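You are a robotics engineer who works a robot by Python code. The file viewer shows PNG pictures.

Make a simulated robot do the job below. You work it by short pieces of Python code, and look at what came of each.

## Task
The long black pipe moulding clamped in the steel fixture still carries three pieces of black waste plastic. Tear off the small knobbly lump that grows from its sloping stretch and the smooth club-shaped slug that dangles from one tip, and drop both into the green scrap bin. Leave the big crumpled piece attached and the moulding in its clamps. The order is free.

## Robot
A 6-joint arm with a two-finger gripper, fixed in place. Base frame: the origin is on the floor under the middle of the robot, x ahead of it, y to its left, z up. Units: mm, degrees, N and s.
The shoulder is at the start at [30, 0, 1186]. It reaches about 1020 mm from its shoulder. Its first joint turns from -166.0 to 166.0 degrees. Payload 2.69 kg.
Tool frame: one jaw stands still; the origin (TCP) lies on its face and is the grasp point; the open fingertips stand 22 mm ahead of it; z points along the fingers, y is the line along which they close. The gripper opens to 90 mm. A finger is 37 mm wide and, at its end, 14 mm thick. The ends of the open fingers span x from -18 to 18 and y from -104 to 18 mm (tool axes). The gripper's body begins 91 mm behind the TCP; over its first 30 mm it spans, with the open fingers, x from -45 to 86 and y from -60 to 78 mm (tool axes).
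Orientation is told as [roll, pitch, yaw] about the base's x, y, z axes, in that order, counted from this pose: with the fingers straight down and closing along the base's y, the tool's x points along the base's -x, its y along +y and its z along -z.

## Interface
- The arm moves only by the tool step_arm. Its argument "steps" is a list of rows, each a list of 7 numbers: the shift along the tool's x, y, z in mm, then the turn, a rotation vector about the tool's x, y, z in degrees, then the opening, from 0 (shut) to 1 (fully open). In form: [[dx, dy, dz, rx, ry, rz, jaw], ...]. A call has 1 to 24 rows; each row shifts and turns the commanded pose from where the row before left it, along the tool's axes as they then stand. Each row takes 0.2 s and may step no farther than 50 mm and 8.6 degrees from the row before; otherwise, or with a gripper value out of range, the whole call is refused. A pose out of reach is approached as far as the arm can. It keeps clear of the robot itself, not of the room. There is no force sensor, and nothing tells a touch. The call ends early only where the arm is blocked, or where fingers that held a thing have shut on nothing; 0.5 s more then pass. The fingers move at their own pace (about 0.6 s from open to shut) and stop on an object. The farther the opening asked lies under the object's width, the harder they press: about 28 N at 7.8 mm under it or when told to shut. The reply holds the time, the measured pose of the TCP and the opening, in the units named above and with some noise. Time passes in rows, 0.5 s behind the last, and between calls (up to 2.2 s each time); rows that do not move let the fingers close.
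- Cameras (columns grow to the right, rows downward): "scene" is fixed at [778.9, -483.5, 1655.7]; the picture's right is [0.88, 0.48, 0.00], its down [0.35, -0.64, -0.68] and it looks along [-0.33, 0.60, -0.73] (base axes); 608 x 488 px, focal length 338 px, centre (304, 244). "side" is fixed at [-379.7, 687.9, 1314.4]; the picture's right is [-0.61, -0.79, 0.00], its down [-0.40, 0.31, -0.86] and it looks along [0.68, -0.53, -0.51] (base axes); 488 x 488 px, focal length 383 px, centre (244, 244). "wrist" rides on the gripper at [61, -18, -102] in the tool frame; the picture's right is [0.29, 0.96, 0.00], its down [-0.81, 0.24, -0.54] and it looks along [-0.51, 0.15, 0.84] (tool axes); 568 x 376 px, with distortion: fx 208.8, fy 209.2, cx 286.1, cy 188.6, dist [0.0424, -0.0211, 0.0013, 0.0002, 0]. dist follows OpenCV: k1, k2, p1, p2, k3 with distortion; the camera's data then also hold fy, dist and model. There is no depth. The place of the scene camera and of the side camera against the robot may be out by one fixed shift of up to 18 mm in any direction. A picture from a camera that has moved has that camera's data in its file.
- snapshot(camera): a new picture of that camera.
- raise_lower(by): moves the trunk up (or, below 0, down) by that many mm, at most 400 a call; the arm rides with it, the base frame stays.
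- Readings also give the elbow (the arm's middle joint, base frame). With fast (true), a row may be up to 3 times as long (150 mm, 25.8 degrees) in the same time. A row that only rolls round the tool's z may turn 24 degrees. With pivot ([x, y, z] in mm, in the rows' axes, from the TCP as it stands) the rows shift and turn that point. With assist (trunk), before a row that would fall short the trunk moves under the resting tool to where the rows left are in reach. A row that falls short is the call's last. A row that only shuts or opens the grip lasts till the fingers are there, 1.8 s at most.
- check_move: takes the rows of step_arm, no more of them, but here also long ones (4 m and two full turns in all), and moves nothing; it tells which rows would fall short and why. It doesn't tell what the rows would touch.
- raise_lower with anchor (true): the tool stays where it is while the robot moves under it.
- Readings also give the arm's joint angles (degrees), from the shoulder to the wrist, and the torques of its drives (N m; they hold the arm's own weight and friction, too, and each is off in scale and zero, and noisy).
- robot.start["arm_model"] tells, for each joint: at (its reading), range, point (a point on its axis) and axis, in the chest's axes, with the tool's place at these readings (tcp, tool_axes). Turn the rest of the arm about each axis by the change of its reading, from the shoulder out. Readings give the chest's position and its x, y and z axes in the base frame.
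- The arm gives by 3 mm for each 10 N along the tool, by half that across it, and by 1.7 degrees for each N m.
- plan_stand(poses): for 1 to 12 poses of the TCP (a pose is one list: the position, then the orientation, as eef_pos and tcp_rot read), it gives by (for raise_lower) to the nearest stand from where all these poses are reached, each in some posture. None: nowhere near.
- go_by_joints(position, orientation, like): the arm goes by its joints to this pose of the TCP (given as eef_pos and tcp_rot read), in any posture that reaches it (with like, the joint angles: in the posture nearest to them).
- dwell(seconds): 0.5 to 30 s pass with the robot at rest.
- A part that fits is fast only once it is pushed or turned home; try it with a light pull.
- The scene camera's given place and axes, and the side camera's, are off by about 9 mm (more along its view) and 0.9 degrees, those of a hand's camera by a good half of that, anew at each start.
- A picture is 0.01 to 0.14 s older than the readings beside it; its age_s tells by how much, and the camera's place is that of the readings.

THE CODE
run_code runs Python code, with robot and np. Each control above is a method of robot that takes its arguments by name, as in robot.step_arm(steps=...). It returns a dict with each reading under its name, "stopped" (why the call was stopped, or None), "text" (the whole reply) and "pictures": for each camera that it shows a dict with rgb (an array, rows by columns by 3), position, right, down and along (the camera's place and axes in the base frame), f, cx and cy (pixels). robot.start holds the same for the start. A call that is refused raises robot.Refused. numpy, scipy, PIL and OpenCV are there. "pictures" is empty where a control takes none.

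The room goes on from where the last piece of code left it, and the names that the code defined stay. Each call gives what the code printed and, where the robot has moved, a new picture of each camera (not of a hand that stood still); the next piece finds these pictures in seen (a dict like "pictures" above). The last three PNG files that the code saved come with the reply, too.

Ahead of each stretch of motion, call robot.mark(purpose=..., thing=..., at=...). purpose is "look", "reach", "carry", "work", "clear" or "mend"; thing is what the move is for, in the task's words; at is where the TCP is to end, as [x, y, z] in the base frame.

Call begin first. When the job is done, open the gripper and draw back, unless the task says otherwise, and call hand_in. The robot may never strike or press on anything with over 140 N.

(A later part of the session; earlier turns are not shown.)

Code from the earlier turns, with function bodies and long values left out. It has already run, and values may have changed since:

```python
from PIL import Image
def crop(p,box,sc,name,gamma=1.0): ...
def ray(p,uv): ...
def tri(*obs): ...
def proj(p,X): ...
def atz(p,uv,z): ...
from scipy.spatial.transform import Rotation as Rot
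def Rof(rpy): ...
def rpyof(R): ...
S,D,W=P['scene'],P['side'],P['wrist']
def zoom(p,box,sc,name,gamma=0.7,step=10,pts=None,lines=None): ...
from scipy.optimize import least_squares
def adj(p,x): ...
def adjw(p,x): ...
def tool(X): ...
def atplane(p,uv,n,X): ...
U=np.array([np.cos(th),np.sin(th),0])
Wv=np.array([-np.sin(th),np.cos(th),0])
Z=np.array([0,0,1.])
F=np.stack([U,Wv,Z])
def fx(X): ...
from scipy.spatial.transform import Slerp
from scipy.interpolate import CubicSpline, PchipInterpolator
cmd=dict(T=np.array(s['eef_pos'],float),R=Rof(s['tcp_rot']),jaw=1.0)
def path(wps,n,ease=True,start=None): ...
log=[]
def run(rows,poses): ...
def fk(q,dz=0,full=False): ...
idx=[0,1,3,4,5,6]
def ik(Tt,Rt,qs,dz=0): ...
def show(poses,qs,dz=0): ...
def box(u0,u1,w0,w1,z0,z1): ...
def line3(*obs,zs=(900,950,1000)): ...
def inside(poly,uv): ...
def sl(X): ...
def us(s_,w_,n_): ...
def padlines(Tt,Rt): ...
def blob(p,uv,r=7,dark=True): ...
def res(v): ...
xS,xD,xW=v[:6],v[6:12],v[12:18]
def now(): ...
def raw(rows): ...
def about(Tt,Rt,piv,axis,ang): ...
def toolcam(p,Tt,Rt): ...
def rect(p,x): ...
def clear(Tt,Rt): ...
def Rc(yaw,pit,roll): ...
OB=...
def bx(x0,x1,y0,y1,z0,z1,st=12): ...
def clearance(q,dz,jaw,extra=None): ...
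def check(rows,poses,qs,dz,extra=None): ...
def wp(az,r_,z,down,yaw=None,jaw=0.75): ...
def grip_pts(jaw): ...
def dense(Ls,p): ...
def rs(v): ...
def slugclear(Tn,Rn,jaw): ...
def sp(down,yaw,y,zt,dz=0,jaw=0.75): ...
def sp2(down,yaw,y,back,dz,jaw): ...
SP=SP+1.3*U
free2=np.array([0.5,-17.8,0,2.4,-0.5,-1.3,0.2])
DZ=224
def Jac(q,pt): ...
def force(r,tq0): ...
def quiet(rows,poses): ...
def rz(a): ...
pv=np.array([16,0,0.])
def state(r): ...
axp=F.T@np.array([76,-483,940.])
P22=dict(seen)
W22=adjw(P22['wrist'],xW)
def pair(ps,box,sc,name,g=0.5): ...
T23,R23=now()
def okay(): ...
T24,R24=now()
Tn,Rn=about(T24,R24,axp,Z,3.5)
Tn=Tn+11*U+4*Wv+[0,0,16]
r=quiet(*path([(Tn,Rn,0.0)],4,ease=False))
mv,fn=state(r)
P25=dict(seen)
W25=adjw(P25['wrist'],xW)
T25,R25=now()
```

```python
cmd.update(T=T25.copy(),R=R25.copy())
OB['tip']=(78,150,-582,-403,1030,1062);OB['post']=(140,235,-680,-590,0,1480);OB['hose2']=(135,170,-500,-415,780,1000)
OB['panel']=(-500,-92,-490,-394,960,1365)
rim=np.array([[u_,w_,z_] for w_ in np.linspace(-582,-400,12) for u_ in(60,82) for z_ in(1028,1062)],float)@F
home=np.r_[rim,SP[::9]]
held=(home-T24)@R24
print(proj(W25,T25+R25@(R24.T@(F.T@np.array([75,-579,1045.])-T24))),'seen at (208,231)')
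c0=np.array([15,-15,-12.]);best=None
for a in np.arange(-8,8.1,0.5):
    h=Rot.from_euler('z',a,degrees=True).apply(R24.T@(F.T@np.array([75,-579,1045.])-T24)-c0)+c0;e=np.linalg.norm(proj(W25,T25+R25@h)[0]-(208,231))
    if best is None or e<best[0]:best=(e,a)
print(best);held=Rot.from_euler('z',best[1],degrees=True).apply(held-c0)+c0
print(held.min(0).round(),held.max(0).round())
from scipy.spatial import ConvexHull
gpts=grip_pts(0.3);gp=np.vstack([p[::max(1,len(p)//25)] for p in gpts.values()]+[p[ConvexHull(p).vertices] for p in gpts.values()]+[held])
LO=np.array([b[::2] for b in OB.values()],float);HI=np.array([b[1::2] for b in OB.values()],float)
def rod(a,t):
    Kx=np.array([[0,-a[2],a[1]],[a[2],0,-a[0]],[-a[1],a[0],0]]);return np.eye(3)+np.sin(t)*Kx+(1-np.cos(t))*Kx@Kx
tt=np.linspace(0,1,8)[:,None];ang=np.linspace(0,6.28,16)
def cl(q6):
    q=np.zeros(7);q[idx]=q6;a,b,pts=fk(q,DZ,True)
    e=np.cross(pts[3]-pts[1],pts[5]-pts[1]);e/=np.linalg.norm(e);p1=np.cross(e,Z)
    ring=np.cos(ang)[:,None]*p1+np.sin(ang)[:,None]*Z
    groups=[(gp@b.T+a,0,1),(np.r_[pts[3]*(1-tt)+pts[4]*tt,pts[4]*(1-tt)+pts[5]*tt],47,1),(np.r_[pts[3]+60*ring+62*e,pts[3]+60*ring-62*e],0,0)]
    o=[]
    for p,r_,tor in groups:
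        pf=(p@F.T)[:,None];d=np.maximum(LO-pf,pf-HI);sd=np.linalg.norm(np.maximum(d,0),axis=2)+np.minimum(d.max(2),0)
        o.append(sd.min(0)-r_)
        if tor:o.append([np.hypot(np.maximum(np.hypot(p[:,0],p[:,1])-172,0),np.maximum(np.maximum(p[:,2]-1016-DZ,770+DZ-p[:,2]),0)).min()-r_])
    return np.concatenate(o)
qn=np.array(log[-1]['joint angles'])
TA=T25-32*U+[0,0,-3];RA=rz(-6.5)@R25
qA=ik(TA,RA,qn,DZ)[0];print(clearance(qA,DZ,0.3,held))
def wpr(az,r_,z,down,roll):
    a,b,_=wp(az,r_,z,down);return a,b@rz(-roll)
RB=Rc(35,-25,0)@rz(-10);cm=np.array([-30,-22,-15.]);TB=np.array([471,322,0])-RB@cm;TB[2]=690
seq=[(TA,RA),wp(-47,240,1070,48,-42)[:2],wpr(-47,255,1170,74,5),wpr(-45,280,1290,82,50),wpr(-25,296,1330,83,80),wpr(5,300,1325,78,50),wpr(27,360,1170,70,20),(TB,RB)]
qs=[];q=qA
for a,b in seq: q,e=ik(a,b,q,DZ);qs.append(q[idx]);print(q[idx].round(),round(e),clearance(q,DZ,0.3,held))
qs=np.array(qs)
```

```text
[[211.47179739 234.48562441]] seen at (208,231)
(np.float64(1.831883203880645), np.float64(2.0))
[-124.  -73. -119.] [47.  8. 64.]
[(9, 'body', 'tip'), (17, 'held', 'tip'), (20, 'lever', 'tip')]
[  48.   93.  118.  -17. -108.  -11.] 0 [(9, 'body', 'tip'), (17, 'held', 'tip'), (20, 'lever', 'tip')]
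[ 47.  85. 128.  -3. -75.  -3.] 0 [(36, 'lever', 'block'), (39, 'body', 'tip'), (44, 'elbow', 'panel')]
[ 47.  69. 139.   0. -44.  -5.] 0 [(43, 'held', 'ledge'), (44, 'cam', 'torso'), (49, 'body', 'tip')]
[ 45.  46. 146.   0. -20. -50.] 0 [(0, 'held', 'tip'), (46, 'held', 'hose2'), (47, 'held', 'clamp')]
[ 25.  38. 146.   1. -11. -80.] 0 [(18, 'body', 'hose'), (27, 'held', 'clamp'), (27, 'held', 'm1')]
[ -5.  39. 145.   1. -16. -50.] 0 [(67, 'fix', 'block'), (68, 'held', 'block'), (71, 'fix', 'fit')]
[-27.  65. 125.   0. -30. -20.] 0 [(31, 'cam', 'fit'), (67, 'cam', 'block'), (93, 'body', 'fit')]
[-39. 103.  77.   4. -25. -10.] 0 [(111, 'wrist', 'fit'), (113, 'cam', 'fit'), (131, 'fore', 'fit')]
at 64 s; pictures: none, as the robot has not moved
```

```python
import time
from scipy.interpolate import BSpline
NS=34;nc=12
kn=np.r_[[0]*3,np.linspace(0,1,nc-2),[1]*3]
Bm=BSpline.design_matrix(np.linspace(0,1,NS),kn,3).toarray()
ptsq=np.array([fk(np.insert(x,2,0),DZ)[0] for x in qs]);dd=np.r_[0,np.cumsum(np.hypot(np.linalg.norm(np.diff(ptsq,axis=0),axis=1),2*np.linalg.norm(np.diff(qs,axis=0),axis=1)))];dd/=dd[-1]
Q0=PchipInterpolator(dd,qs)(np.linspace(0,1,NS));Cc=np.linalg.lstsq(Bm,Q0,rcond=None)[0];Cc[0]=qs[0];Cc[-1]=qs[-1]
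cA=cl(qs[0]);want=np.array([np.minimum(40,cA+i*7) for i in range(NS)])
wq=np.array([1,1,1,.5,.7,.35])
def lin(Cx):
    Q=Bm@Cx
    return np.r_[(np.diff(Q,2,axis=0)*wq).ravel()*3,(np.diff(Q,axis=0)*wq).ravel()*0.6,np.maximum(Q[:,2]-145.3,0)*15,np.maximum(Q[:,4]+14,0)*8,np.maximum(-111-Q[:,4],0)*8,Q[:,3]*0.15]
t0=time.time()
def hin(Q): return np.array([np.maximum(want[i]-cl(Q[i]),0) for i in range(NS)])
def unpack(x): Cx=Cc.copy();Cx[1:-1]=x.reshape(-1,6);return Cx
def fun(x): Cx=unpack(x);return np.r_[hin(Bm@Cx).ravel(),lin(Cx)]
def jac(x):
    Cx=unpack(x);Q=Bm@Cx;h=hin(Q);dH=np.stack([(hin(Q+0.05*np.eye(6)[j])-h)/0.05 for j in range(6)],2)
    J1=np.einsum('smj,sc->smcj',dH,Bm[:,1:-1]).reshape(h.size,-1);l=lin(Cx)
    J2=np.stack([(lin(unpack(x+0.01*e))-l)/0.01 for e in np.eye(len(x))],1);return np.r_[J1,J2]
so=least_squares(fun,Cc[1:-1].ravel(),jac,max_nfev=25);Co=unpack(so.x);print(time.time()-t0,so.cost)
spl=BSpline(kn,Co,3)
for t in np.linspace(0,1,26):
    q=np.insert(spl(t),2,0);print(fx(fk(q,DZ)[0]),q[idx].round(),clearance(q,DZ,0.3,held))
```

```text
2.1752703189849854 3021.613196484638
[  76. -487.  960.] [  48.   93.  118.  -17. -108.  -11.] [(9, 'body', 'tip'), (17, 'held', 'tip'), (20, 'lever', 'tip')]
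[  50. -471.  928.] [ 47.  89. 123. -10. -94.  -8.] [(18, 'body', 'tip'), (29, 'held', 'tip'), (31, 'lever', 'tip')]
[  27. -436.  907.] [ 48.  85. 127.  -4. -80.  -6.] [(30, 'body', 'tip'), (38, 'elbow', 'panel'), (39, 'lever', 'block')]
[  20. -397.  905.] [ 47.  80. 132.  -2. -65.  -5.] [(37, 'body', 'tip'), (44, 'body', 'ledge'), (44, 'lever', 'tip')]
[  24. -362.  923.] [ 46.  73. 136.  -1. -52.  -5.] [(39, 'body', 'tip'), (42, 'held', 'tip'), (50, 'lever', 'tip')]
[  24. -334.  951.] [ 46.  66. 140.  -2. -39. -10.] [(39, 'held', 'tip'), (43, 'cam', 'torso'), (54, 'body', 'tip')]
[   5. -312.  981.] [ 50.  60. 142.  -3. -29. -21.] [(38, 'cam', 'torso'), (47, 'mov', 'ledge'), (49, 'held', 'tip')]
[ -22. -297. 1007.] [ 56.  55. 144.  -4. -21. -38.] [(29, 'mov', 'ledge'), (37, 'held', 'ledge'), (38, 'cam', 'knob')]
[ -33. -294. 1030.] [ 58.  50. 145.  -5. -16. -57.] [(29, 'lever', 'torso'), (42, 'fore', 'panel'), (43, 'held', 'ledge')]
[  -2. -308. 1050.] [ 52.  46. 146.  -9. -13. -73.] [(5, 'held', 'tip'), (26, 'lever', 'torso'), (36, 'held', 'hose2')]
[  71. -321. 1066.] [ 39.  43. 146. -14. -13. -83.] [(9, 'held', 'block'), (35, 'mov', 'tip'), (38, 'held', 'clamp')]
[ 156. -309. 1077.] [ 24.  41. 146. -16. -14. -85.] [(22, 'body', 'hose'), (23, 'held', 'block'), (37, 'cam', 'hose')]
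[ 218. -280. 1079.] [ 11.  41. 145. -14. -14. -78.] [(29, 'cam', 'hose'), (51, 'body', 'hose'), (53, 'held', 'block')]
[ 257. -252. 1074.] [  2.  42. 145.  -9. -15. -66.] [(47, 'held', 'block'), (48, 'fix', 'block'), (55, 'mov', 'block')]
[ 288. -230. 1066.] [ -5.  44. 143.  -4. -16. -54.] [(41, 'fix', 'block'), (42, 'held', 'block'), (46, 'fix', 'fit')]
[ 322. -214. 1058.] [-11.  45. 142.  -1. -18. -44.] [(38, 'fix', 'fit'), (41, 'held', 'fit'), (49, 'mov', 'fit')]
[ 359. -199. 1047.] [-16.  48. 139.  -0. -21. -37.] [(45, 'held', 'fit'), (51, 'fix', 'fit'), (61, 'mov', 'fit')]
[ 395. -184. 1028.] [-21.  52. 135.   0. -24. -31.] [(61, 'held', 'fit'), (81, 'fix', 'fit'), (88, 'mov', 'fit')]
[ 425. -169.  998.] [-24.  57. 130.   0. -26. -25.] [(62, 'cam', 'fit'), (77, 'cam', 'block'), (78, 'held', 'fit')]
[ 450. -154.  959.] [-27.  63. 125.   0. -28. -20.] [(41, 'cam', 'fit'), (77, 'cam', 'block'), (100, 'held', 'fit')]
[ 470. -138.  915.] [-30.  70. 118.   1. -29. -17.] [(44, 'cam', 'fit'), (80, 'cam', 'block'), (100, 'link', 'fit')]
[ 485. -124.  870.] [-32.  76. 112.   1. -29. -15.] [(55, 'cam', 'fit'), (96, 'wrist', 'fit'), (97, 'cam', 'block')]
[ 500. -110.  823.] [-34.  83. 104.   2. -28. -13.] [(70, 'cam', 'fit'), (82, 'wrist', 'fit'), (99, 'link', 'fit')]
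[516. -98. 777.] [-36.  90.  96.   2. -27. -12.] [(86, 'cam', 'fit'), (88, 'wrist', 'fit'), (107, 'fore', 'fit')]
[531. -87. 733.] [-37.  96.  86.   3. -27. -11.] [(101, 'cam', 'fit'), (101, 'wrist', 'fit'), (120, 'fore', 'fit')]
[541. -76. 690.] [-39. 103.  77.   4. -25. -10.] [(111, 'wrist', 'fit'), (113, 'cam', 'fit'), (131, 'fore', 'fit')]
at 64 s; pictures: none, as the robot has not moved
```

```python
NS=90;nc=20
kn=np.r_[[0]*3,np.linspace(0,1,nc-2),[1]*3]
Bm=BSpline.design_matrix(np.linspace(0,1,NS),kn,3).toarray()
qs2=np.array([qs[0],qs[1],[46,68,139,-1,-42,-10],[52,53,144,-3,-22,-50],[50,44,146,-5,-12,-88],[35,39,146,-8,-11,-95],[15,39,146,-8,-12,-85],[-5,41,144,-2,-15,-58],[-27,60,128,0,-28,-22],qs[-1]],float)
ptsq=np.array([fk(np.insert(x,2,0),DZ)[0] for x in qs2]);dd=np.r_[0,np.cumsum(np.hypot(np.linalg.norm(np.diff(ptsq,axis=0),axis=1),2.5*np.linalg.norm(np.diff(qs2,axis=0),axis=1)))];dd/=dd[-1]
Q0=PchipInterpolator(dd,qs2)(np.linspace(0,1,NS));Cc=np.linalg.lstsq(Bm,Q0,rcond=None)[0];Cc[0]=qs[0];Cc[-1]=qs[-1]
want=np.array([np.minimum(40,cA+i*2.5) for i in range(NS)])
def lin(Cx):
    Q=Bm@Cx
    return np.r_[(np.diff(Q,2,axis=0)*wq).ravel()*22,(np.diff(Q,axis=0)*wq).ravel()*3,np.maximum(Q[:,2]-145.8,0)*25,np.maximum(Q[:,4]+11,0)*12,np.maximum(-111-Q[:,4],0)*8,Q[:,3]*0.25]
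so=least_squares(fun,Cc[1:-1].ravel(),jac,max_nfev=40);Co=unpack(so.x);print(so.cost)
spl=BSpline(kn,Co,3)
for t in np.linspace(0,1,36):
    q=np.insert(spl(t),2,0);print(fx(fk(q,DZ)[0]),q[idx].round(),clearance(q,DZ,0.3,held))
```

```text
7619.928375882905
[  76. -487.  960.] [  48.   93.  118.  -17. -108.  -11.] [(9, 'body', 'tip'), (17, 'held', 'tip'), (20, 'lever', 'tip')]
[  60. -481.  938.] [ 47.  90. 122. -12. -97. -11.] [(13, 'body', 'tip'), (22, 'held', 'tip'), (26, 'lever', 'tip')]
[  43. -465.  921.] [ 47.  86. 125.  -8. -86. -10.] [(17, 'body', 'tip'), (27, 'held', 'tip'), (31, 'lever', 'tip')]
[  30. -441.  910.] [ 47.  83. 128.  -5. -75. -11.] [(23, 'body', 'tip'), (33, 'held', 'tip'), (36, 'lever', 'tip')]
[  20. -412.  905.] [ 47.  79. 130.  -2. -64. -11.] [(30, 'body', 'tip'), (37, 'held', 'tip'), (41, 'body', 'ledge')]
[  13. -382.  907.] [ 47.  76. 133.  -0. -54. -13.] [(39, 'body', 'tip'), (40, 'body', 'ledge'), (40, 'held', 'tip')]
[   8. -352.  916.] [ 48.  72. 135.   1. -44. -16.] [(39, 'cam', 'ledge'), (40, 'held', 'tip'), (42, 'mov', 'ledge')]
[   5. -325.  931.] [ 48.  69. 137.   1. -34. -21.] [(40, 'held', 'tip'), (41, 'mov', 'ledge'), (44, 'cam', 'torso')]
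[   2. -303.  949.] [ 50.  65. 138.   1. -26. -27.] [(40, 'cam', 'torso'), (40, 'mov', 'ledge'), (41, 'held', 'tip')]
[  -2. -288.  968.] [ 51.  61. 140.   0. -19. -35.] [(39, 'mov', 'ledge'), (40, 'held', 'ledge'), (42, 'cam', 'torso')]
[  -6. -282.  990.] [ 53.  58. 141.  -3. -14. -46.] [(35, 'cam', 'knob'), (40, 'held', 'tip'), (41, 'fore', 'panel')]
[  -9. -283. 1013.] [ 54.  53. 143.  -8. -11. -59.] [(27, 'lever', 'torso'), (30, 'held', 'tip'), (38, 'cam', 'knob')]
[  -6. -293. 1037.] [ 54.  49. 144. -15. -11. -72.] [(23, 'lever', 'torso'), (29, 'held', 'tip'), (44, 'held', 'hose2')]
[  10. -309. 1060.] [ 52.  44. 145. -22. -11. -79.] [(20, 'held', 'block'), (31, 'lever', 'torso'), (32, 'cam', 'panel')]
[  39. -325. 1079.] [ 46.  41. 146. -28. -11. -81.] [(27, 'held', 'block'), (35, 'held', 'tip'), (40, 'lever', 'torso')]
[  79. -328. 1088.] [ 39.  39. 146. -30. -11. -78.] [(27, 'mov', 'tip'), (35, 'held', 'block'), (40, 'body', 'hose')]
[ 121. -318. 1088.] [ 31.  39. 146. -30. -11. -72.] [(27, 'body', 'hose'), (35, 'held', 'block'), (37, 'mov', 'tip')]
[ 159. -301. 1084.] [ 24.  40. 146. -27. -11. -65.] [(25, 'body', 'hose'), (32, 'held', 'block'), (47, 'fore', 'hose')]
[ 192. -286. 1079.] [ 17.  41. 145. -22. -12. -59.] [(39, 'body', 'hose'), (48, 'cam', 'hose'), (50, 'held', 'block')]
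[ 227. -282. 1074.] [ 10.  42. 144. -18. -13. -54.] [(46, 'held', 'block'), (47, 'body', 'hose'), (48, 'fix', 'block')]
[ 266. -287. 1068.] [  5.  43. 141. -13. -15. -50.] [(40, 'held', 'block'), (41, 'fix', 'block'), (49, 'body', 'hose')]
[ 305. -292. 1059.] [  1.  45. 137. -10. -16. -47.] [(40, 'held', 'block'), (42, 'fix', 'block'), (54, 'mov', 'block')]
[ 341. -292. 1046.] [ -3.  48. 133.  -7. -17. -44.] [(53, 'held', 'm2'), (55, 'held', 'block'), (63, 'mov', 'm1')]
[ 374. -289. 1028.] [ -6.  52. 129.  -5. -18. -41.] [(65, 'held', 'm2'), (67, 'mov', 'm2'), (69, 'mov', 'm1')]
[ 404. -282. 1008.] [ -9.  55. 125.  -3. -18. -38.] [(73, 'mov', 'm2'), (77, 'cam', 'block'), (80, 'body', 'm1')]
[ 433. -273.  985.] [-12.  59. 121.  -2. -19. -35.] [(64, 'cam', 'fit'), (74, 'cam', 'block'), (78, 'held', 'm3')]
[ 458. -261.  959.] [-15.  63. 117.  -1. -20. -32.] [(55, 'cam', 'fit'), (78, 'held', 'm3'), (84, 'cam', 'block')]
[ 481. -246.  932.] [-18.  68. 113.  -0. -21. -30.] [(61, 'cam', 'fit'), (89, 'held', 'm3'), (95, 'cam', 'block')]
[ 500. -229.  903.] [-21.  72. 108.   0. -21. -27.] [(71, 'cam', 'fit'), (106, 'held', 'm3'), (109, 'cam', 'block')]
[ 517. -210.  873.] [-23.  76. 104.   1. -22. -25.] [(86, 'cam', 'fit'), (115, 'wrist', 'fit'), (124, 'cam', 'block')]
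[ 530. -189.  843.] [-26.  81.  99.   1. -22. -22.] [(97, 'cam', 'fit'), (108, 'wrist', 'fit'), (116, 'fore', 'fit')]
[ 539. -167.  812.] [-29.  85.  95.   1. -23. -20.] [(105, 'wrist', 'fit'), (106, 'cam', 'fit'), (113, 'fore', 'fit')]
[ 545. -145.  781.] [-31.  90.  91.   2. -24. -17.] [(105, 'wrist', 'fit'), (111, 'cam', 'fit'), (116, 'fore', 'fit')]
[ 548. -121.  750.] [-34.  94.  86.   2. -24. -15.] [(107, 'wrist', 'fit'), (113, 'cam', 'fit'), (121, 'fore', 'fit')]
[546. -98. 720.] [-36.  99.  82.   3. -25. -13.] [(109, 'wrist', 'fit'), (112, 'cam', 'fit'), (126, 'fore', 'fit')]
[541. -76. 690.] [-39. 103.  77.   4. -25. -10.] [(111, 'wrist', 'fit'), (113, 'cam', 'fit'), (131, 'fore', 'fit')]
at 64 s; pictures: none, as the robot has not moved
```

```python
def torows(poses,jaw,st=None):
    st=st or cmd;Tp,Rp=st['T'],st['R'];rows=[]
    for Tn,Rn in poses:
        rows.append([float(x) for x in np.r_[Rp.T@(Tn-Tp),np.degrees(Rot.from_matrix(Rp.T@Rn).as_rotvec()),jaw]]);Tp,Rp=Tn,Rn
    a=np.array(rows);print('max step',np.linalg.norm(a[:,:3],axis=1).max().round(1),np.linalg.norm(a[:,3:6],axis=1).max().round(1));return rows
def pose_t(t):
    a,b=fk(np.insert(spl(t),2,0),DZ);return a,Rot.from_matrix(b).as_matrix()
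def seg(t0,t1,n,e0=True,e1=True):
    ts=np.linspace(t0,t1,120);ps=[pose_t(t) for t in ts]
    d=np.r_[0,np.cumsum([np.hypot(np.linalg.norm(b[0]-a[0]),5*np.degrees(Rot.from_matrix(a[1].T@b[1]).magnitude())) for a,b in zip(ps[:-1],ps[1:])])]
    k=(np.arange(n)+0.5)/n;w=np.minimum(1,np.minimum(k if e0 else 1,1-k if e1 else 1)/0.14+0.15)
    return [pose_t(np.interp(x,d/d[-1],ts)) for x in np.cumsum(w)/w.sum()]
_,pA=path([(TA,RA,0.0)],4,ease=False)
p1=pA+seg(0,0.26,16);p2=seg(0.26,1,24)
rows1=torows(p1,0.0);rows2=torows(p2,0.0,dict(T=p1[-1][0],R=p1[-1][1]))
c=robot.check_move(steps=rows1)['text'];print(c)
c2=robot.check_move(steps=torows((p1+p2)[1::2],0.0))['text'];print(c2)
if c.startswith('every') and c2.startswith('every'):
    robot.mark(purpose="carry",thing="club-shaped slug",at=TB.round(0).tolist())
    r=run(rows1,p1)
```

```text
max step 8.0 1.6
max step 21.6 6.6
max step 58.5 11.5
every row is in reach
max step 116.7 22.8
every row is in reach
time_s: 68.7
eef_pos: [198.4, -207.6, 968.4]
tcp_rot: [1.4, 2.0, -15.2]
opening: 26.3
joint angles: [50.9, 61.0, 0.0, 140.3, 0.2, -19.0, -36.0]
joint torques: [0.05, -17.47, -0.74, 2.14, 0.01, 0.11, 0.26]
elbow: [267.9, -292.1, 1571.7]
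joints allow a turn about the tool's z of: [200.0, -130.0]
trunk travel left (down, up): [-479.0, 61.0]
chest position: [3.8, -2.8, 1408.3]
chest axes: [[1.0, 0.0, -0.0019], [0.0, 1.0, 0.002], [0.0019, -0.002, 1.0]]
stopped None cmd [ 197.6 -208.6  970.6] [  1.6   2.  -14.9]
at 69 s; pictures: scene, wrist, side
```

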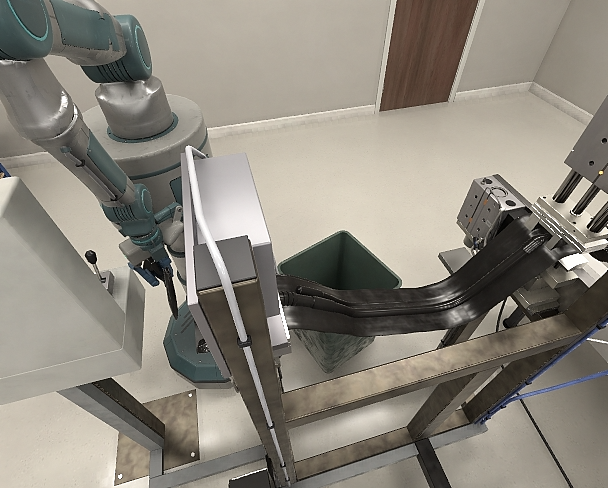

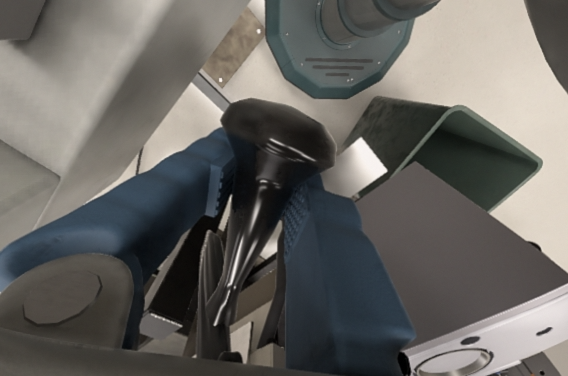

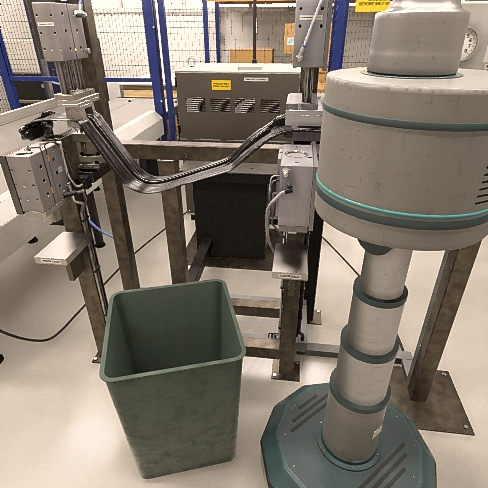

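```python
P26=dict(seen);T26,R26=now()
zoom(adj(P26['scene'],xS),(110,210,220,365),7,'a.png',0.7,pts=held[:48]@R26.T+T26)
p2a=seg(0.26,0.70,24,True,False);p2b=seg(0.70,1,12,False,True)
r2a=torows(p2a,0.0);r2b=torows(p2b,0.0,dict(T=p2a[-1][0],R=p2a[-1][1]))
print(robot.check_move(steps=r2a)['text'])
check([[0]*6+[0.3]]*24,p2a,log[-1]['joint angles'],DZ,held);
```

```text
max step 37.5 7.4
max step 35.4 1.3
every row is in reach
[  -4. -285.  975.] [ 51.  60. 140.  -0. -17. -38.] 0 [(39, 'mov', 'ledge'), (40, 'held', 'ledge'), (43, 'fore', 'panel')]
[  -5. -283.  983.] [ 52.  59. 141.  -1. -15. -42.] 0 [(38, 'cam', 'knob'), (39, 'mov', 'ledge'), (41, 'held', 'ledge')]
[  -7. -281.  993.] [ 53.  57. 141.  -3. -13. -47.] 0 [(34, 'cam', 'knob'), (39, 'held', 'tip'), (41, 'fore', 'panel')]
[  -8. -282. 1003.] [ 53.  55. 142.  -5. -12. -53.] 0 [(35, 'cam', 'knob'), (35, 'lever', 'torso'), (37, 'held', 'tip')]
[  -9. -283. 1013.] [ 54.  53. 143.  -8. -11. -58.] 0 [(28, 'lever', 'torso'), (30, 'held', 'tip'), (38, 'cam', 'knob')]
[  -9. -286. 1021.] [ 54.  52. 143. -10. -11. -64.] 0 [(23, 'lever', 'torso'), (25, 'held', 'tip'), (44, 'cam', 'knob')]
[  -8. -289. 1030.] [ 54.  50. 144. -13. -11. -68.] 0 [(22, 'lever', 'torso'), (26, 'held', 'tip'), (49, 'fore', 'panel')]
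[  -5. -294. 1039.] [ 54.  48. 145. -16. -11. -73.] 0 [(24, 'lever', 'torso'), (29, 'held', 'tip'), (42, 'held', 'hose2')]
[  -0. -300. 1048.] [ 53.  47. 145. -18. -11. -76.] 0 [(28, 'lever', 'torso'), (32, 'held', 'tip'), (34, 'held', 'block')]
[   7. -307. 1057.] [ 52.  45. 145. -21. -11. -79.] 0 [(22, 'held', 'block'), (30, 'lever', 'torso'), (34, 'held', 'tip')]
[  19. -316. 1067.] [ 50.  43. 146. -24. -11. -81.] 0 [(20, 'held', 'block'), (28, 'cam', 'panel'), (34, 'lever', 'torso')]
[  35. -324. 1077.] [ 47.  41. 146. -27. -11. -81.] 0 [(28, 'held', 'block'), (35, 'held', 'tip'), (39, 'lever', 'torso')]
[  59. -329. 1085.] [ 43.  40. 146. -29. -11. -80.] 0 [(30, 'mov', 'tip'), (31, 'held', 'block'), (44, 'lever', 'torso')]
[  93. -326. 1089.] [ 37.  39. 146. -30. -11. -76.] 0 [(29, 'mov', 'tip'), (32, 'body', 'hose'), (36, 'held', 'block')]
[ 128. -315. 1087.] [ 30.  39. 146. -29. -11. -70.] 0 [(26, 'body', 'hose'), (34, 'held', 'block'), (40, 'mov', 'tip')]
[ 161. -299. 1084.] [ 23.  40. 146. -26. -11. -64.] 0 [(26, 'body', 'hose'), (33, 'held', 'block'), (47, 'cam', 'hose')]
[ 193. -286. 1079.] [ 16.  41. 145. -22. -12. -59.] 0 [(39, 'body', 'hose'), (48, 'cam', 'hose'), (50, 'held', 'block')]
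[ 226. -282. 1074.] [ 11.  42. 144. -18. -13. -54.] 0 [(46, 'body', 'hose'), (46, 'held', 'block'), (48, 'fix', 'block')]
[ 259. -286. 1069.] [  6.  43. 141. -14. -14. -51.] 0 [(41, 'held', 'block'), (43, 'fix', 'block'), (48, 'body', 'hose')]
[ 293. -291. 1063.] [  2.  45. 138. -11. -15. -48.] 0 [(39, 'fix', 'block'), (39, 'held', 'block'), (50, 'mov', 'block')]
[ 326. -292. 1052.] [ -1.  47. 135.  -8. -16. -45.] 0 [(49, 'held', 'block'), (54, 'held', 'm2'), (55, 'fix', 'block')]
[ 359. -291. 1037.] [ -5.  50. 131.  -5. -17. -42.] 0 [(57, 'held', 'm2'), (64, 'held', 'block'), (65, 'mov', 'm1')]
[ 390. -286. 1018.] [ -8.  53. 127.  -4. -18. -39.] 0 [(70, 'mov', 'm2'), (75, 'mov', 'm1'), (77, 'held', 'm2')]
[ 419. -278.  997.] [-11.  57. 123.  -2. -19. -36.] 0 [(73, 'cam', 'block'), (75, 'cam', 'fit'), (77, 'mov', 'm2')]
at 69 s; pictures: scene, wrist, side, a.png
```

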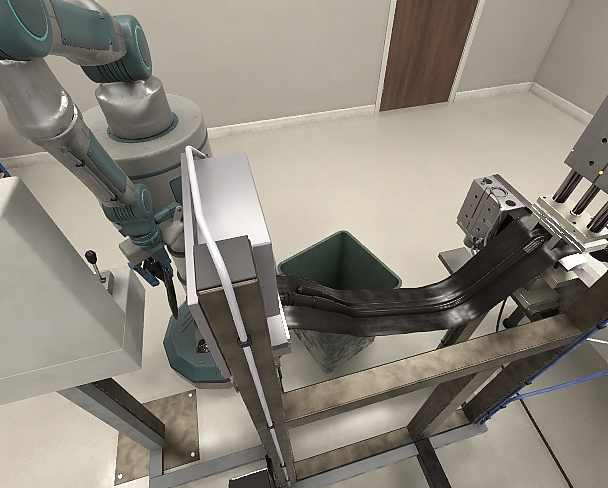

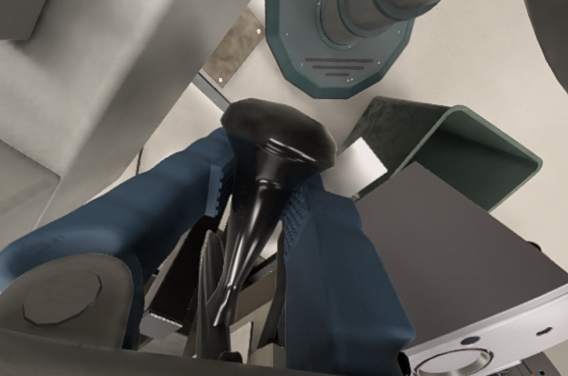

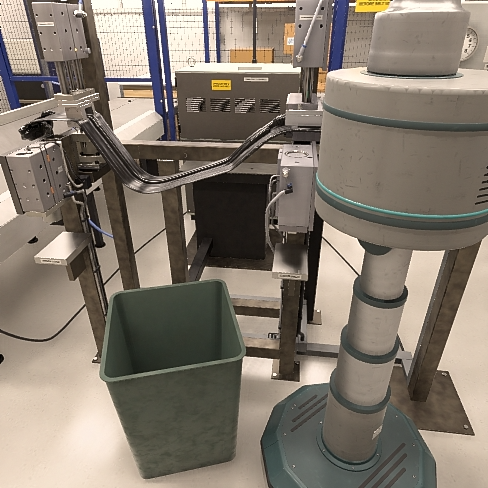

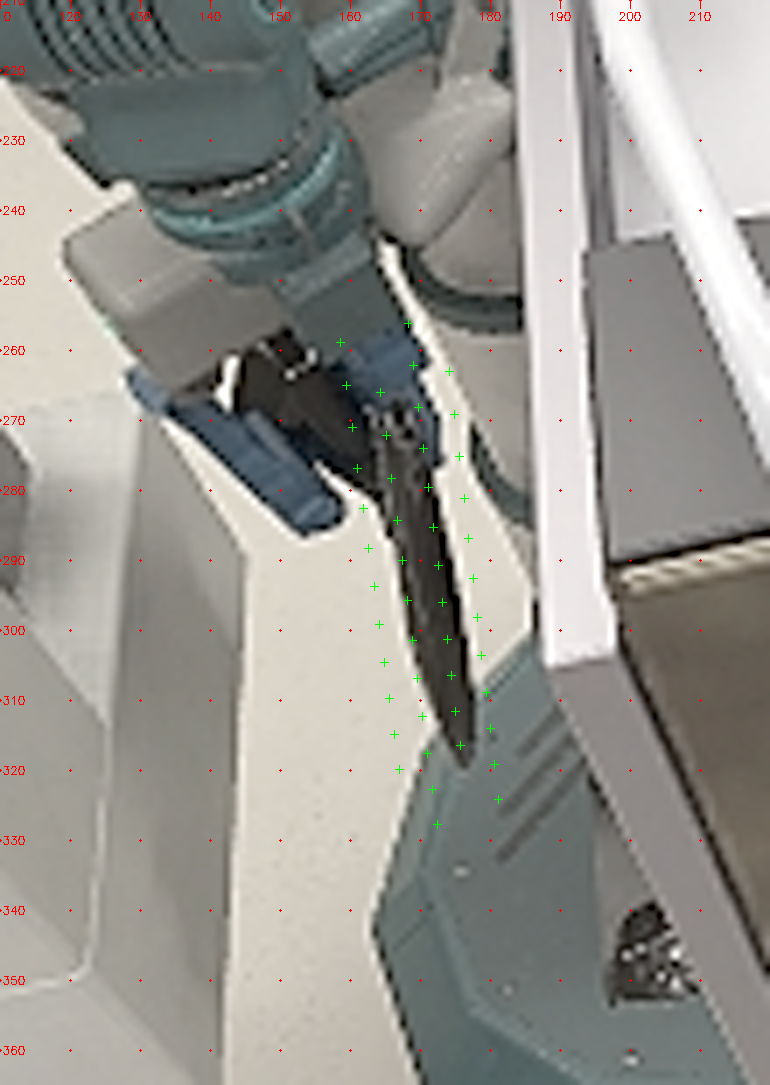

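```python
RB=Rc(35,-18,0)@rz(-12);TB=np.array([468,320,0])-RB@cm;TB[2]=660
stb=dict(T=p2a[-1][0],R=p2a[-1][1],jaw=0.0)
m_=pose_t(0.83)
r2b,p2b=path([(m_[0],Slerp([0,1],Rot.from_matrix([stb['R'],RB]))(0.42).as_matrix(),0.0),(TB,RB,0.0)],13,start=stb)
qm=ik(*p2a[-1],np.insert(spl(0.7),2,0),DZ)[0]
check([[0]*6+[0.3]]*24,p2b,qm,DZ,held)
mn=min(clearance(ik(a,b,qm,DZ)[0],DZ,0.3,held)[0][0] for a,b in p2b)
robot.mark(purpose="carry",thing="club-shaped slug",at=TB.round(0).tolist())
r=run(r2a,p2a)
if not r['stopped'] and r['opening']>20 and mn>30 and np.linalg.norm(np.array(r['eef_pos'])-cmd['T'])<8:
    r=run(r2b,p2b)
```

```text
max step 39.8 0.7
[ 427. -274.  988.] [-12.  59. 122.  -2. -19. -36.] 0 [(67, 'cam', 'fit'), (73, 'cam', 'block'), (80, 'held', 'm3')]
[ 446. -263.  969.] [-14.  62. 119.  -1. -18. -34.] 0 [(55, 'cam', 'fit'), (78, 'cam', 'block'), (79, 'held', 'm3')]
[ 470. -249.  942.] [-17.  66. 114.   0. -17. -32.] 0 [(59, 'cam', 'fit'), (88, 'held', 'm3'), (93, 'cam', 'block')]
[ 492. -233.  914.] [-20.  70. 109.   1. -17. -30.] 0 [(71, 'cam', 'fit'), (104, 'held', 'm3'), (107, 'cam', 'block')]
[ 510. -217.  886.] [-22.  74. 104.   1. -16. -28.] 0 [(86, 'cam', 'fit'), (120, 'held', 'm3'), (124, 'cam', 'block')]
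[ 524. -200.  857.] [-25.  78.  99.   2. -15. -26.] 0 [(99, 'cam', 'fit'), (127, 'wrist', 'fit'), (136, 'fore', 'fit')]
[ 533. -181.  826.] [-27.  83.  95.   2. -15. -23.] 0 [(108, 'cam', 'fit'), (122, 'wrist', 'fit'), (131, 'fore', 'fit')]
[ 538. -162.  794.] [-29.  87.  91.   2. -15. -21.] 0 [(113, 'cam', 'fit'), (120, 'wrist', 'fit'), (129, 'fore', 'fit')]
[ 540. -141.  762.] [-31.  92.  86.   3. -15. -19.] 0 [(115, 'cam', 'fit'), (121, 'wrist', 'fit'), (131, 'fore', 'fit')]
[ 539. -120.  729.] [-34.  96.  81.   3. -15. -17.] 0 [(115, 'cam', 'fit'), (122, 'wrist', 'fit'), (133, 'fore', 'fit')]
[537. -98. 695.] [-36. 101.  76.   4. -15. -15.] 0 [(114, 'cam', 'fit'), (123, 'wrist', 'fit'), (136, 'fore', 'fit')]
[535. -82. 671.] [-38. 105.  71.   4. -14. -14.] 0 [(115, 'cam', 'fit'), (126, 'wrist', 'fit'), (137, 'fore', 'fit')]
[534. -75. 660.] [-39. 107.  69.   5. -14. -13.] 0 [(117, 'cam', 'fit'), (127, 'wrist', 'fit'), (138, 'fore', 'fit')]
time_s: 74.6
eef_pos: [498.6, 90.1, 993.9]
tcp_rot: [-11.4, -14.8, 50.7]
opening: 26.3
joint angles: [-10.7, 57.1, 0.0, 123.7, -1.5, -19.6, -37.1]
joint torques: [0.8, -20.91, -0.67, -3.1, -0.07, -0.43, 0.25]
elbow: [384.6, 68.1, 1595.8]
joints allow a turn about the tool's z of: [210.0, -130.0]
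trunk travel left (down, up): [-479.0, 61.0]
chest position: [4.8, 0.5, 1410.0]
chest axes: [[1.0, 0.0001, -0.0033], [-0.0001, 1.0, -0.0005], [0.0033, 0.0005, 1.0]]
stopped None cmd [494.6  90.8 996.5] [-11.1 -14.7  50.9]
time_s: 77.7
eef_pos: [441.7, 315.5, 655.0]
tcp_rot: [-4.3, -17.3, 47.5]
opening: 26.3
joint angles: [-38.2, 106.7, 0.0, 69.4, 6.3, -14.1, -15.0]
joint torques: [0.7, -22.27, -0.62, -4.15, -0.07, -0.46, 0.21]
elbow: [325.6, 235.6, 1257.9]
joints allow a turn about the tool's z of: [190.0, -160.0]
trunk travel left (down, up): [-479.0, 61.0]
chest position: [4.7, 3.0, 1409.9]
chest axes: [[1.0, 0.0, -0.0029], [0.0, 1.0, -0.002], [0.0029, 0.002, 1.0]]
stopped None cmd [436.6 316.7 660. ] [ -3.9 -17.6  47.6]
at 78 s; pictures: scene, wrist, side
```

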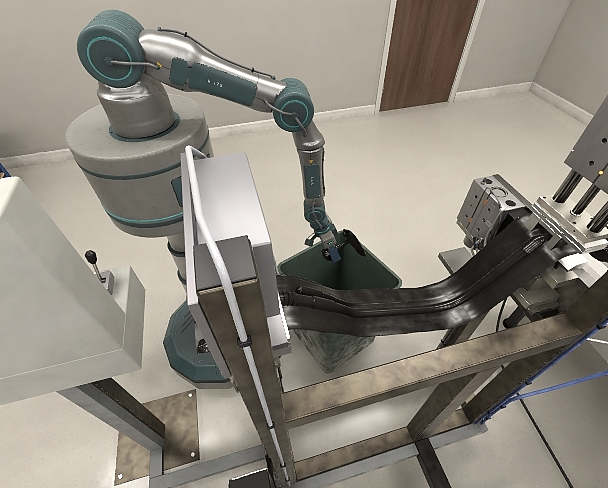

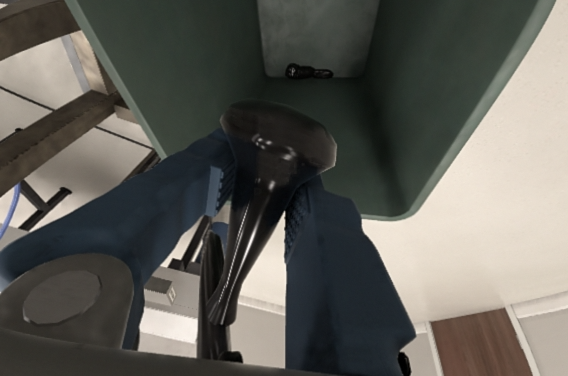

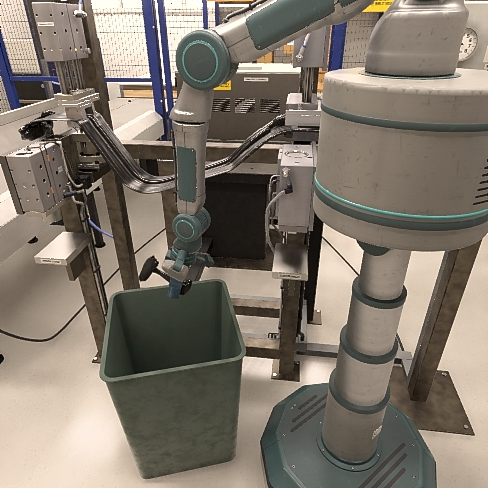

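```python
T27,R27=now();cmd.update(T=T27.copy(),R=R27.copy())
a_,b_=wpr(38.5,400,1160,78,13)
robot.mark(purpose="clear",thing="club-shaped slug",at=a_.round(0).tolist())
rows,poses=path([(a_,b_,1.0)],9,start=dict(cmd,jaw=1.0))
rows=[[0,0,0,0,0,0,1.0],[0,0,0,0,0,0,1.0]]+rows
print(min(clearance(ik(a,b,log[-1]['joint angles'],DZ)[0],DZ,1.0)[0] for a,b in poses))
r=run(rows,poses)
```

```text
max step 35.9 1.0
(80, 'cam', 'fit')
time_s: 80.9
eef_pos: [381.6, 277.8, 927.9]
tcp_rot: [-2.7, -12.0, 51.6]
opening: 89.8
joint angles: [-38.3, 65.9, 0.0, 119.0, -0.2, -17.4, -12.9]
joint torques: [0.77, -21.02, -0.54, -2.16, -0.09, -0.18, 0.26]
elbow: [331.3, 239.6, 1538.3]
joints allow a turn about the tool's z of: [180.0, -160.0]
trunk travel left (down, up): [-479.0, 61.0]
chest position: [4.2, 2.6, 1409.8]
chest axes: [[1.0, 0.0, -0.0025], [0.0, 1.0, -0.0017], [0.0025, 0.0017, 1.0]]
stopped None cmd [381.8 279.8 927.2] [ -2.7 -11.7  51.8]
at 81 s; pictures: scene, wrist, side
```

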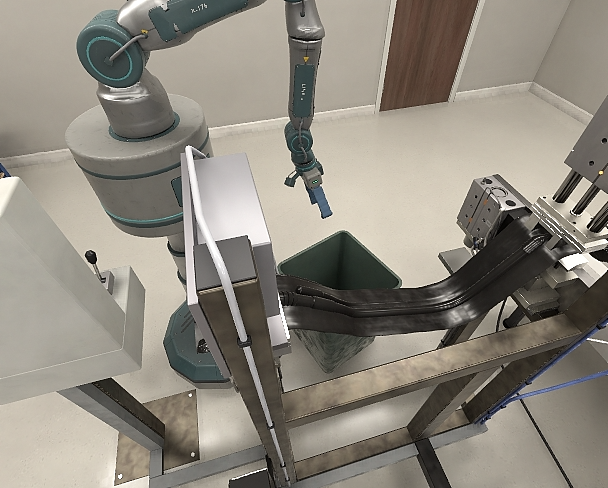

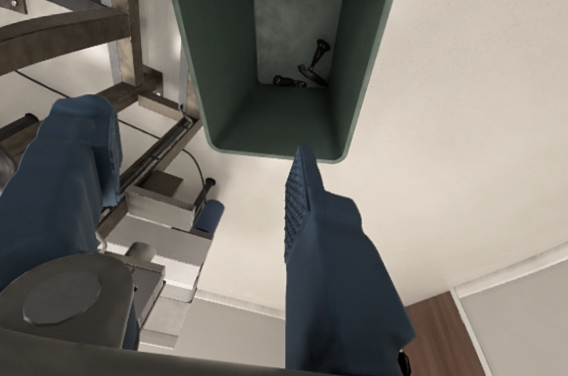

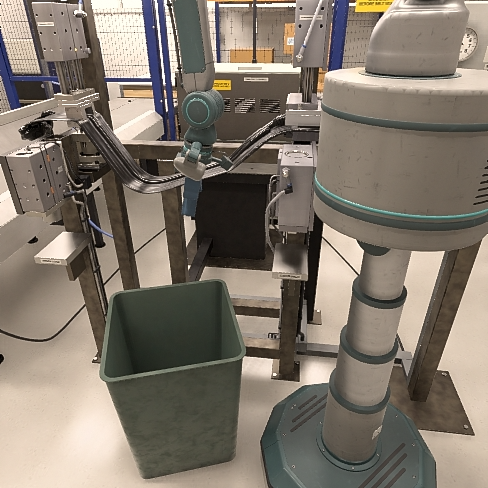

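```python
PE=dict(seen)
zoom(PE['wrist'],(200,0,420,170),5,'a.png',0.6,step=50)
pair([D,PE['side']],(0,70,200,230),4,'b.png',0.7)
d=np.abs(PE['scene']['rgb'].astype(int)-S['rgb']).max(2);d2=np.abs(PE['side']['rgb'].astype(int)-D['rgb']).max(2)
Image.fromarray(np.clip(np.hstack([d,d2])*4,0,255).astype(np.uint8)).save('c.png')
```

```text
at 81 s; pictures: a.png, b.png, c.png
```

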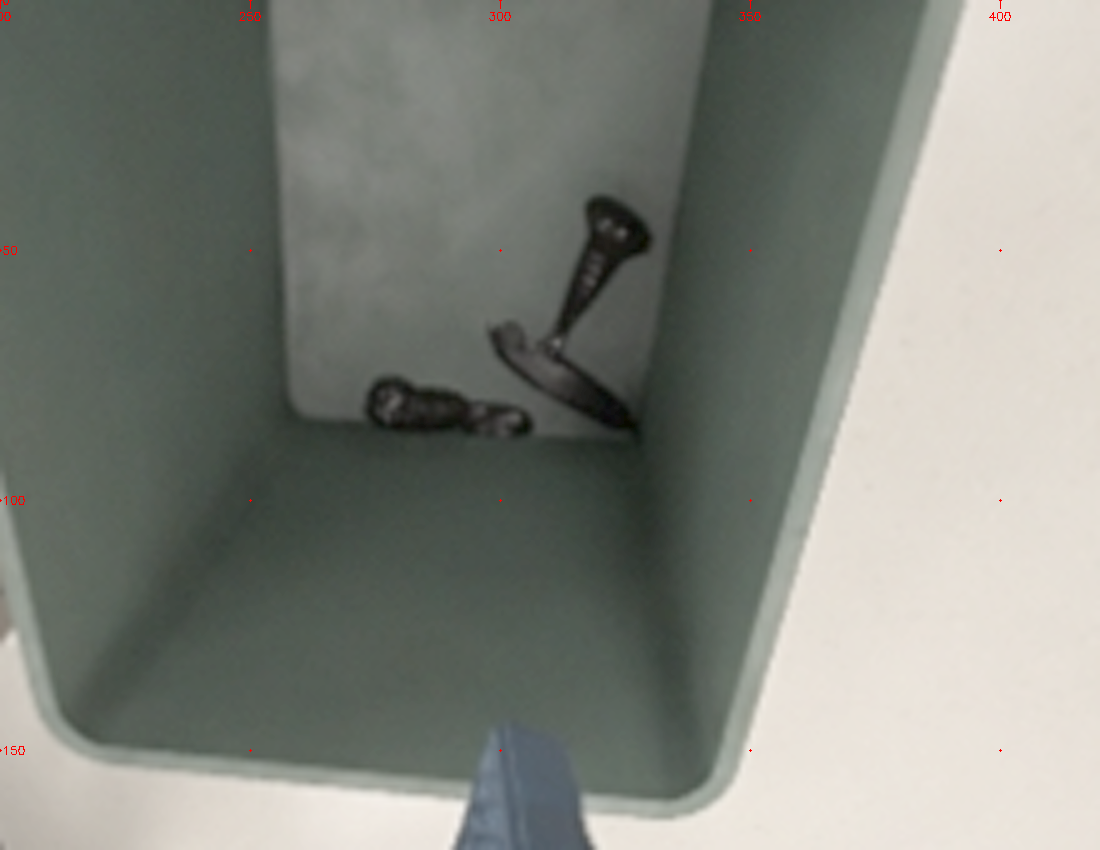

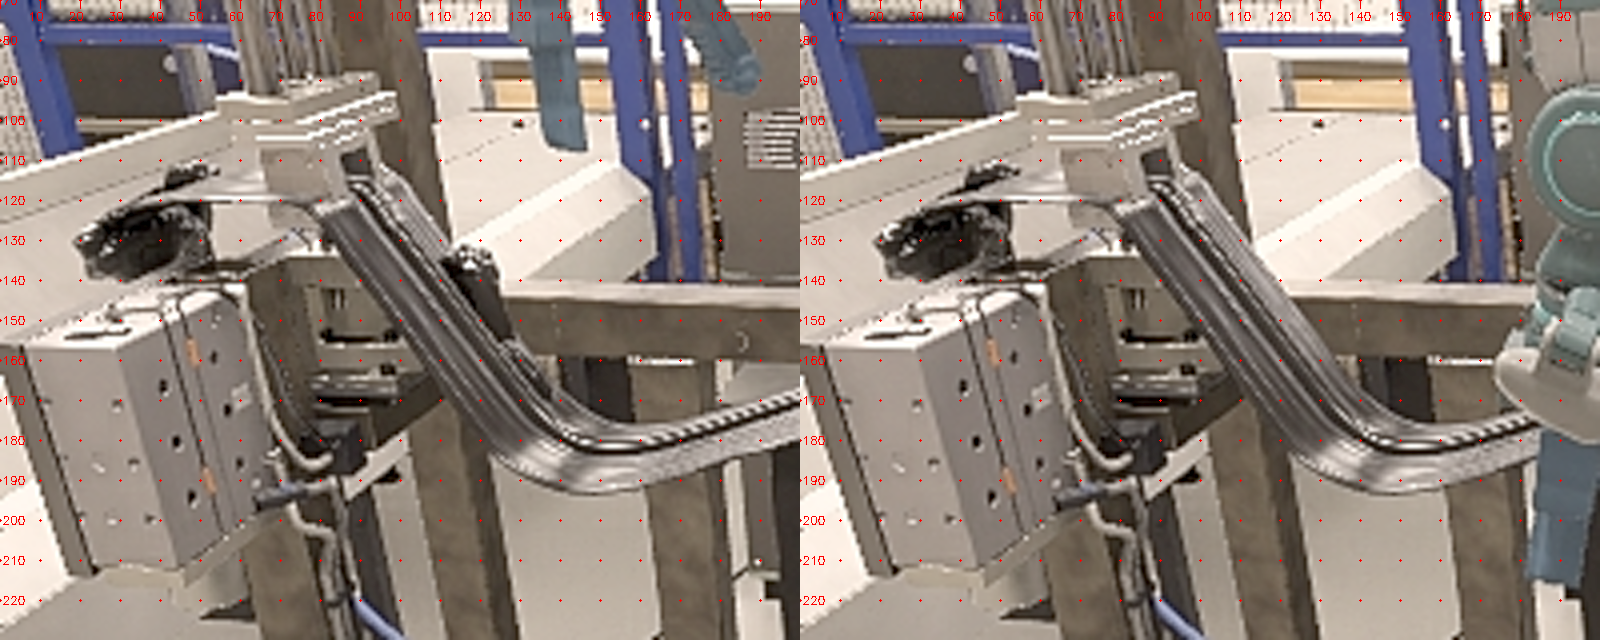

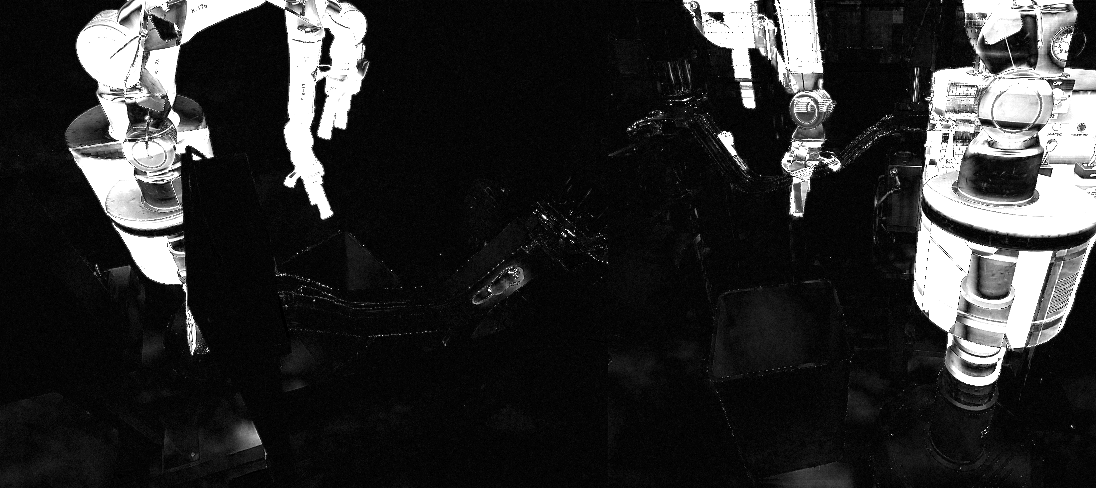

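Request:
hand_in()

```text
Handed in.
```

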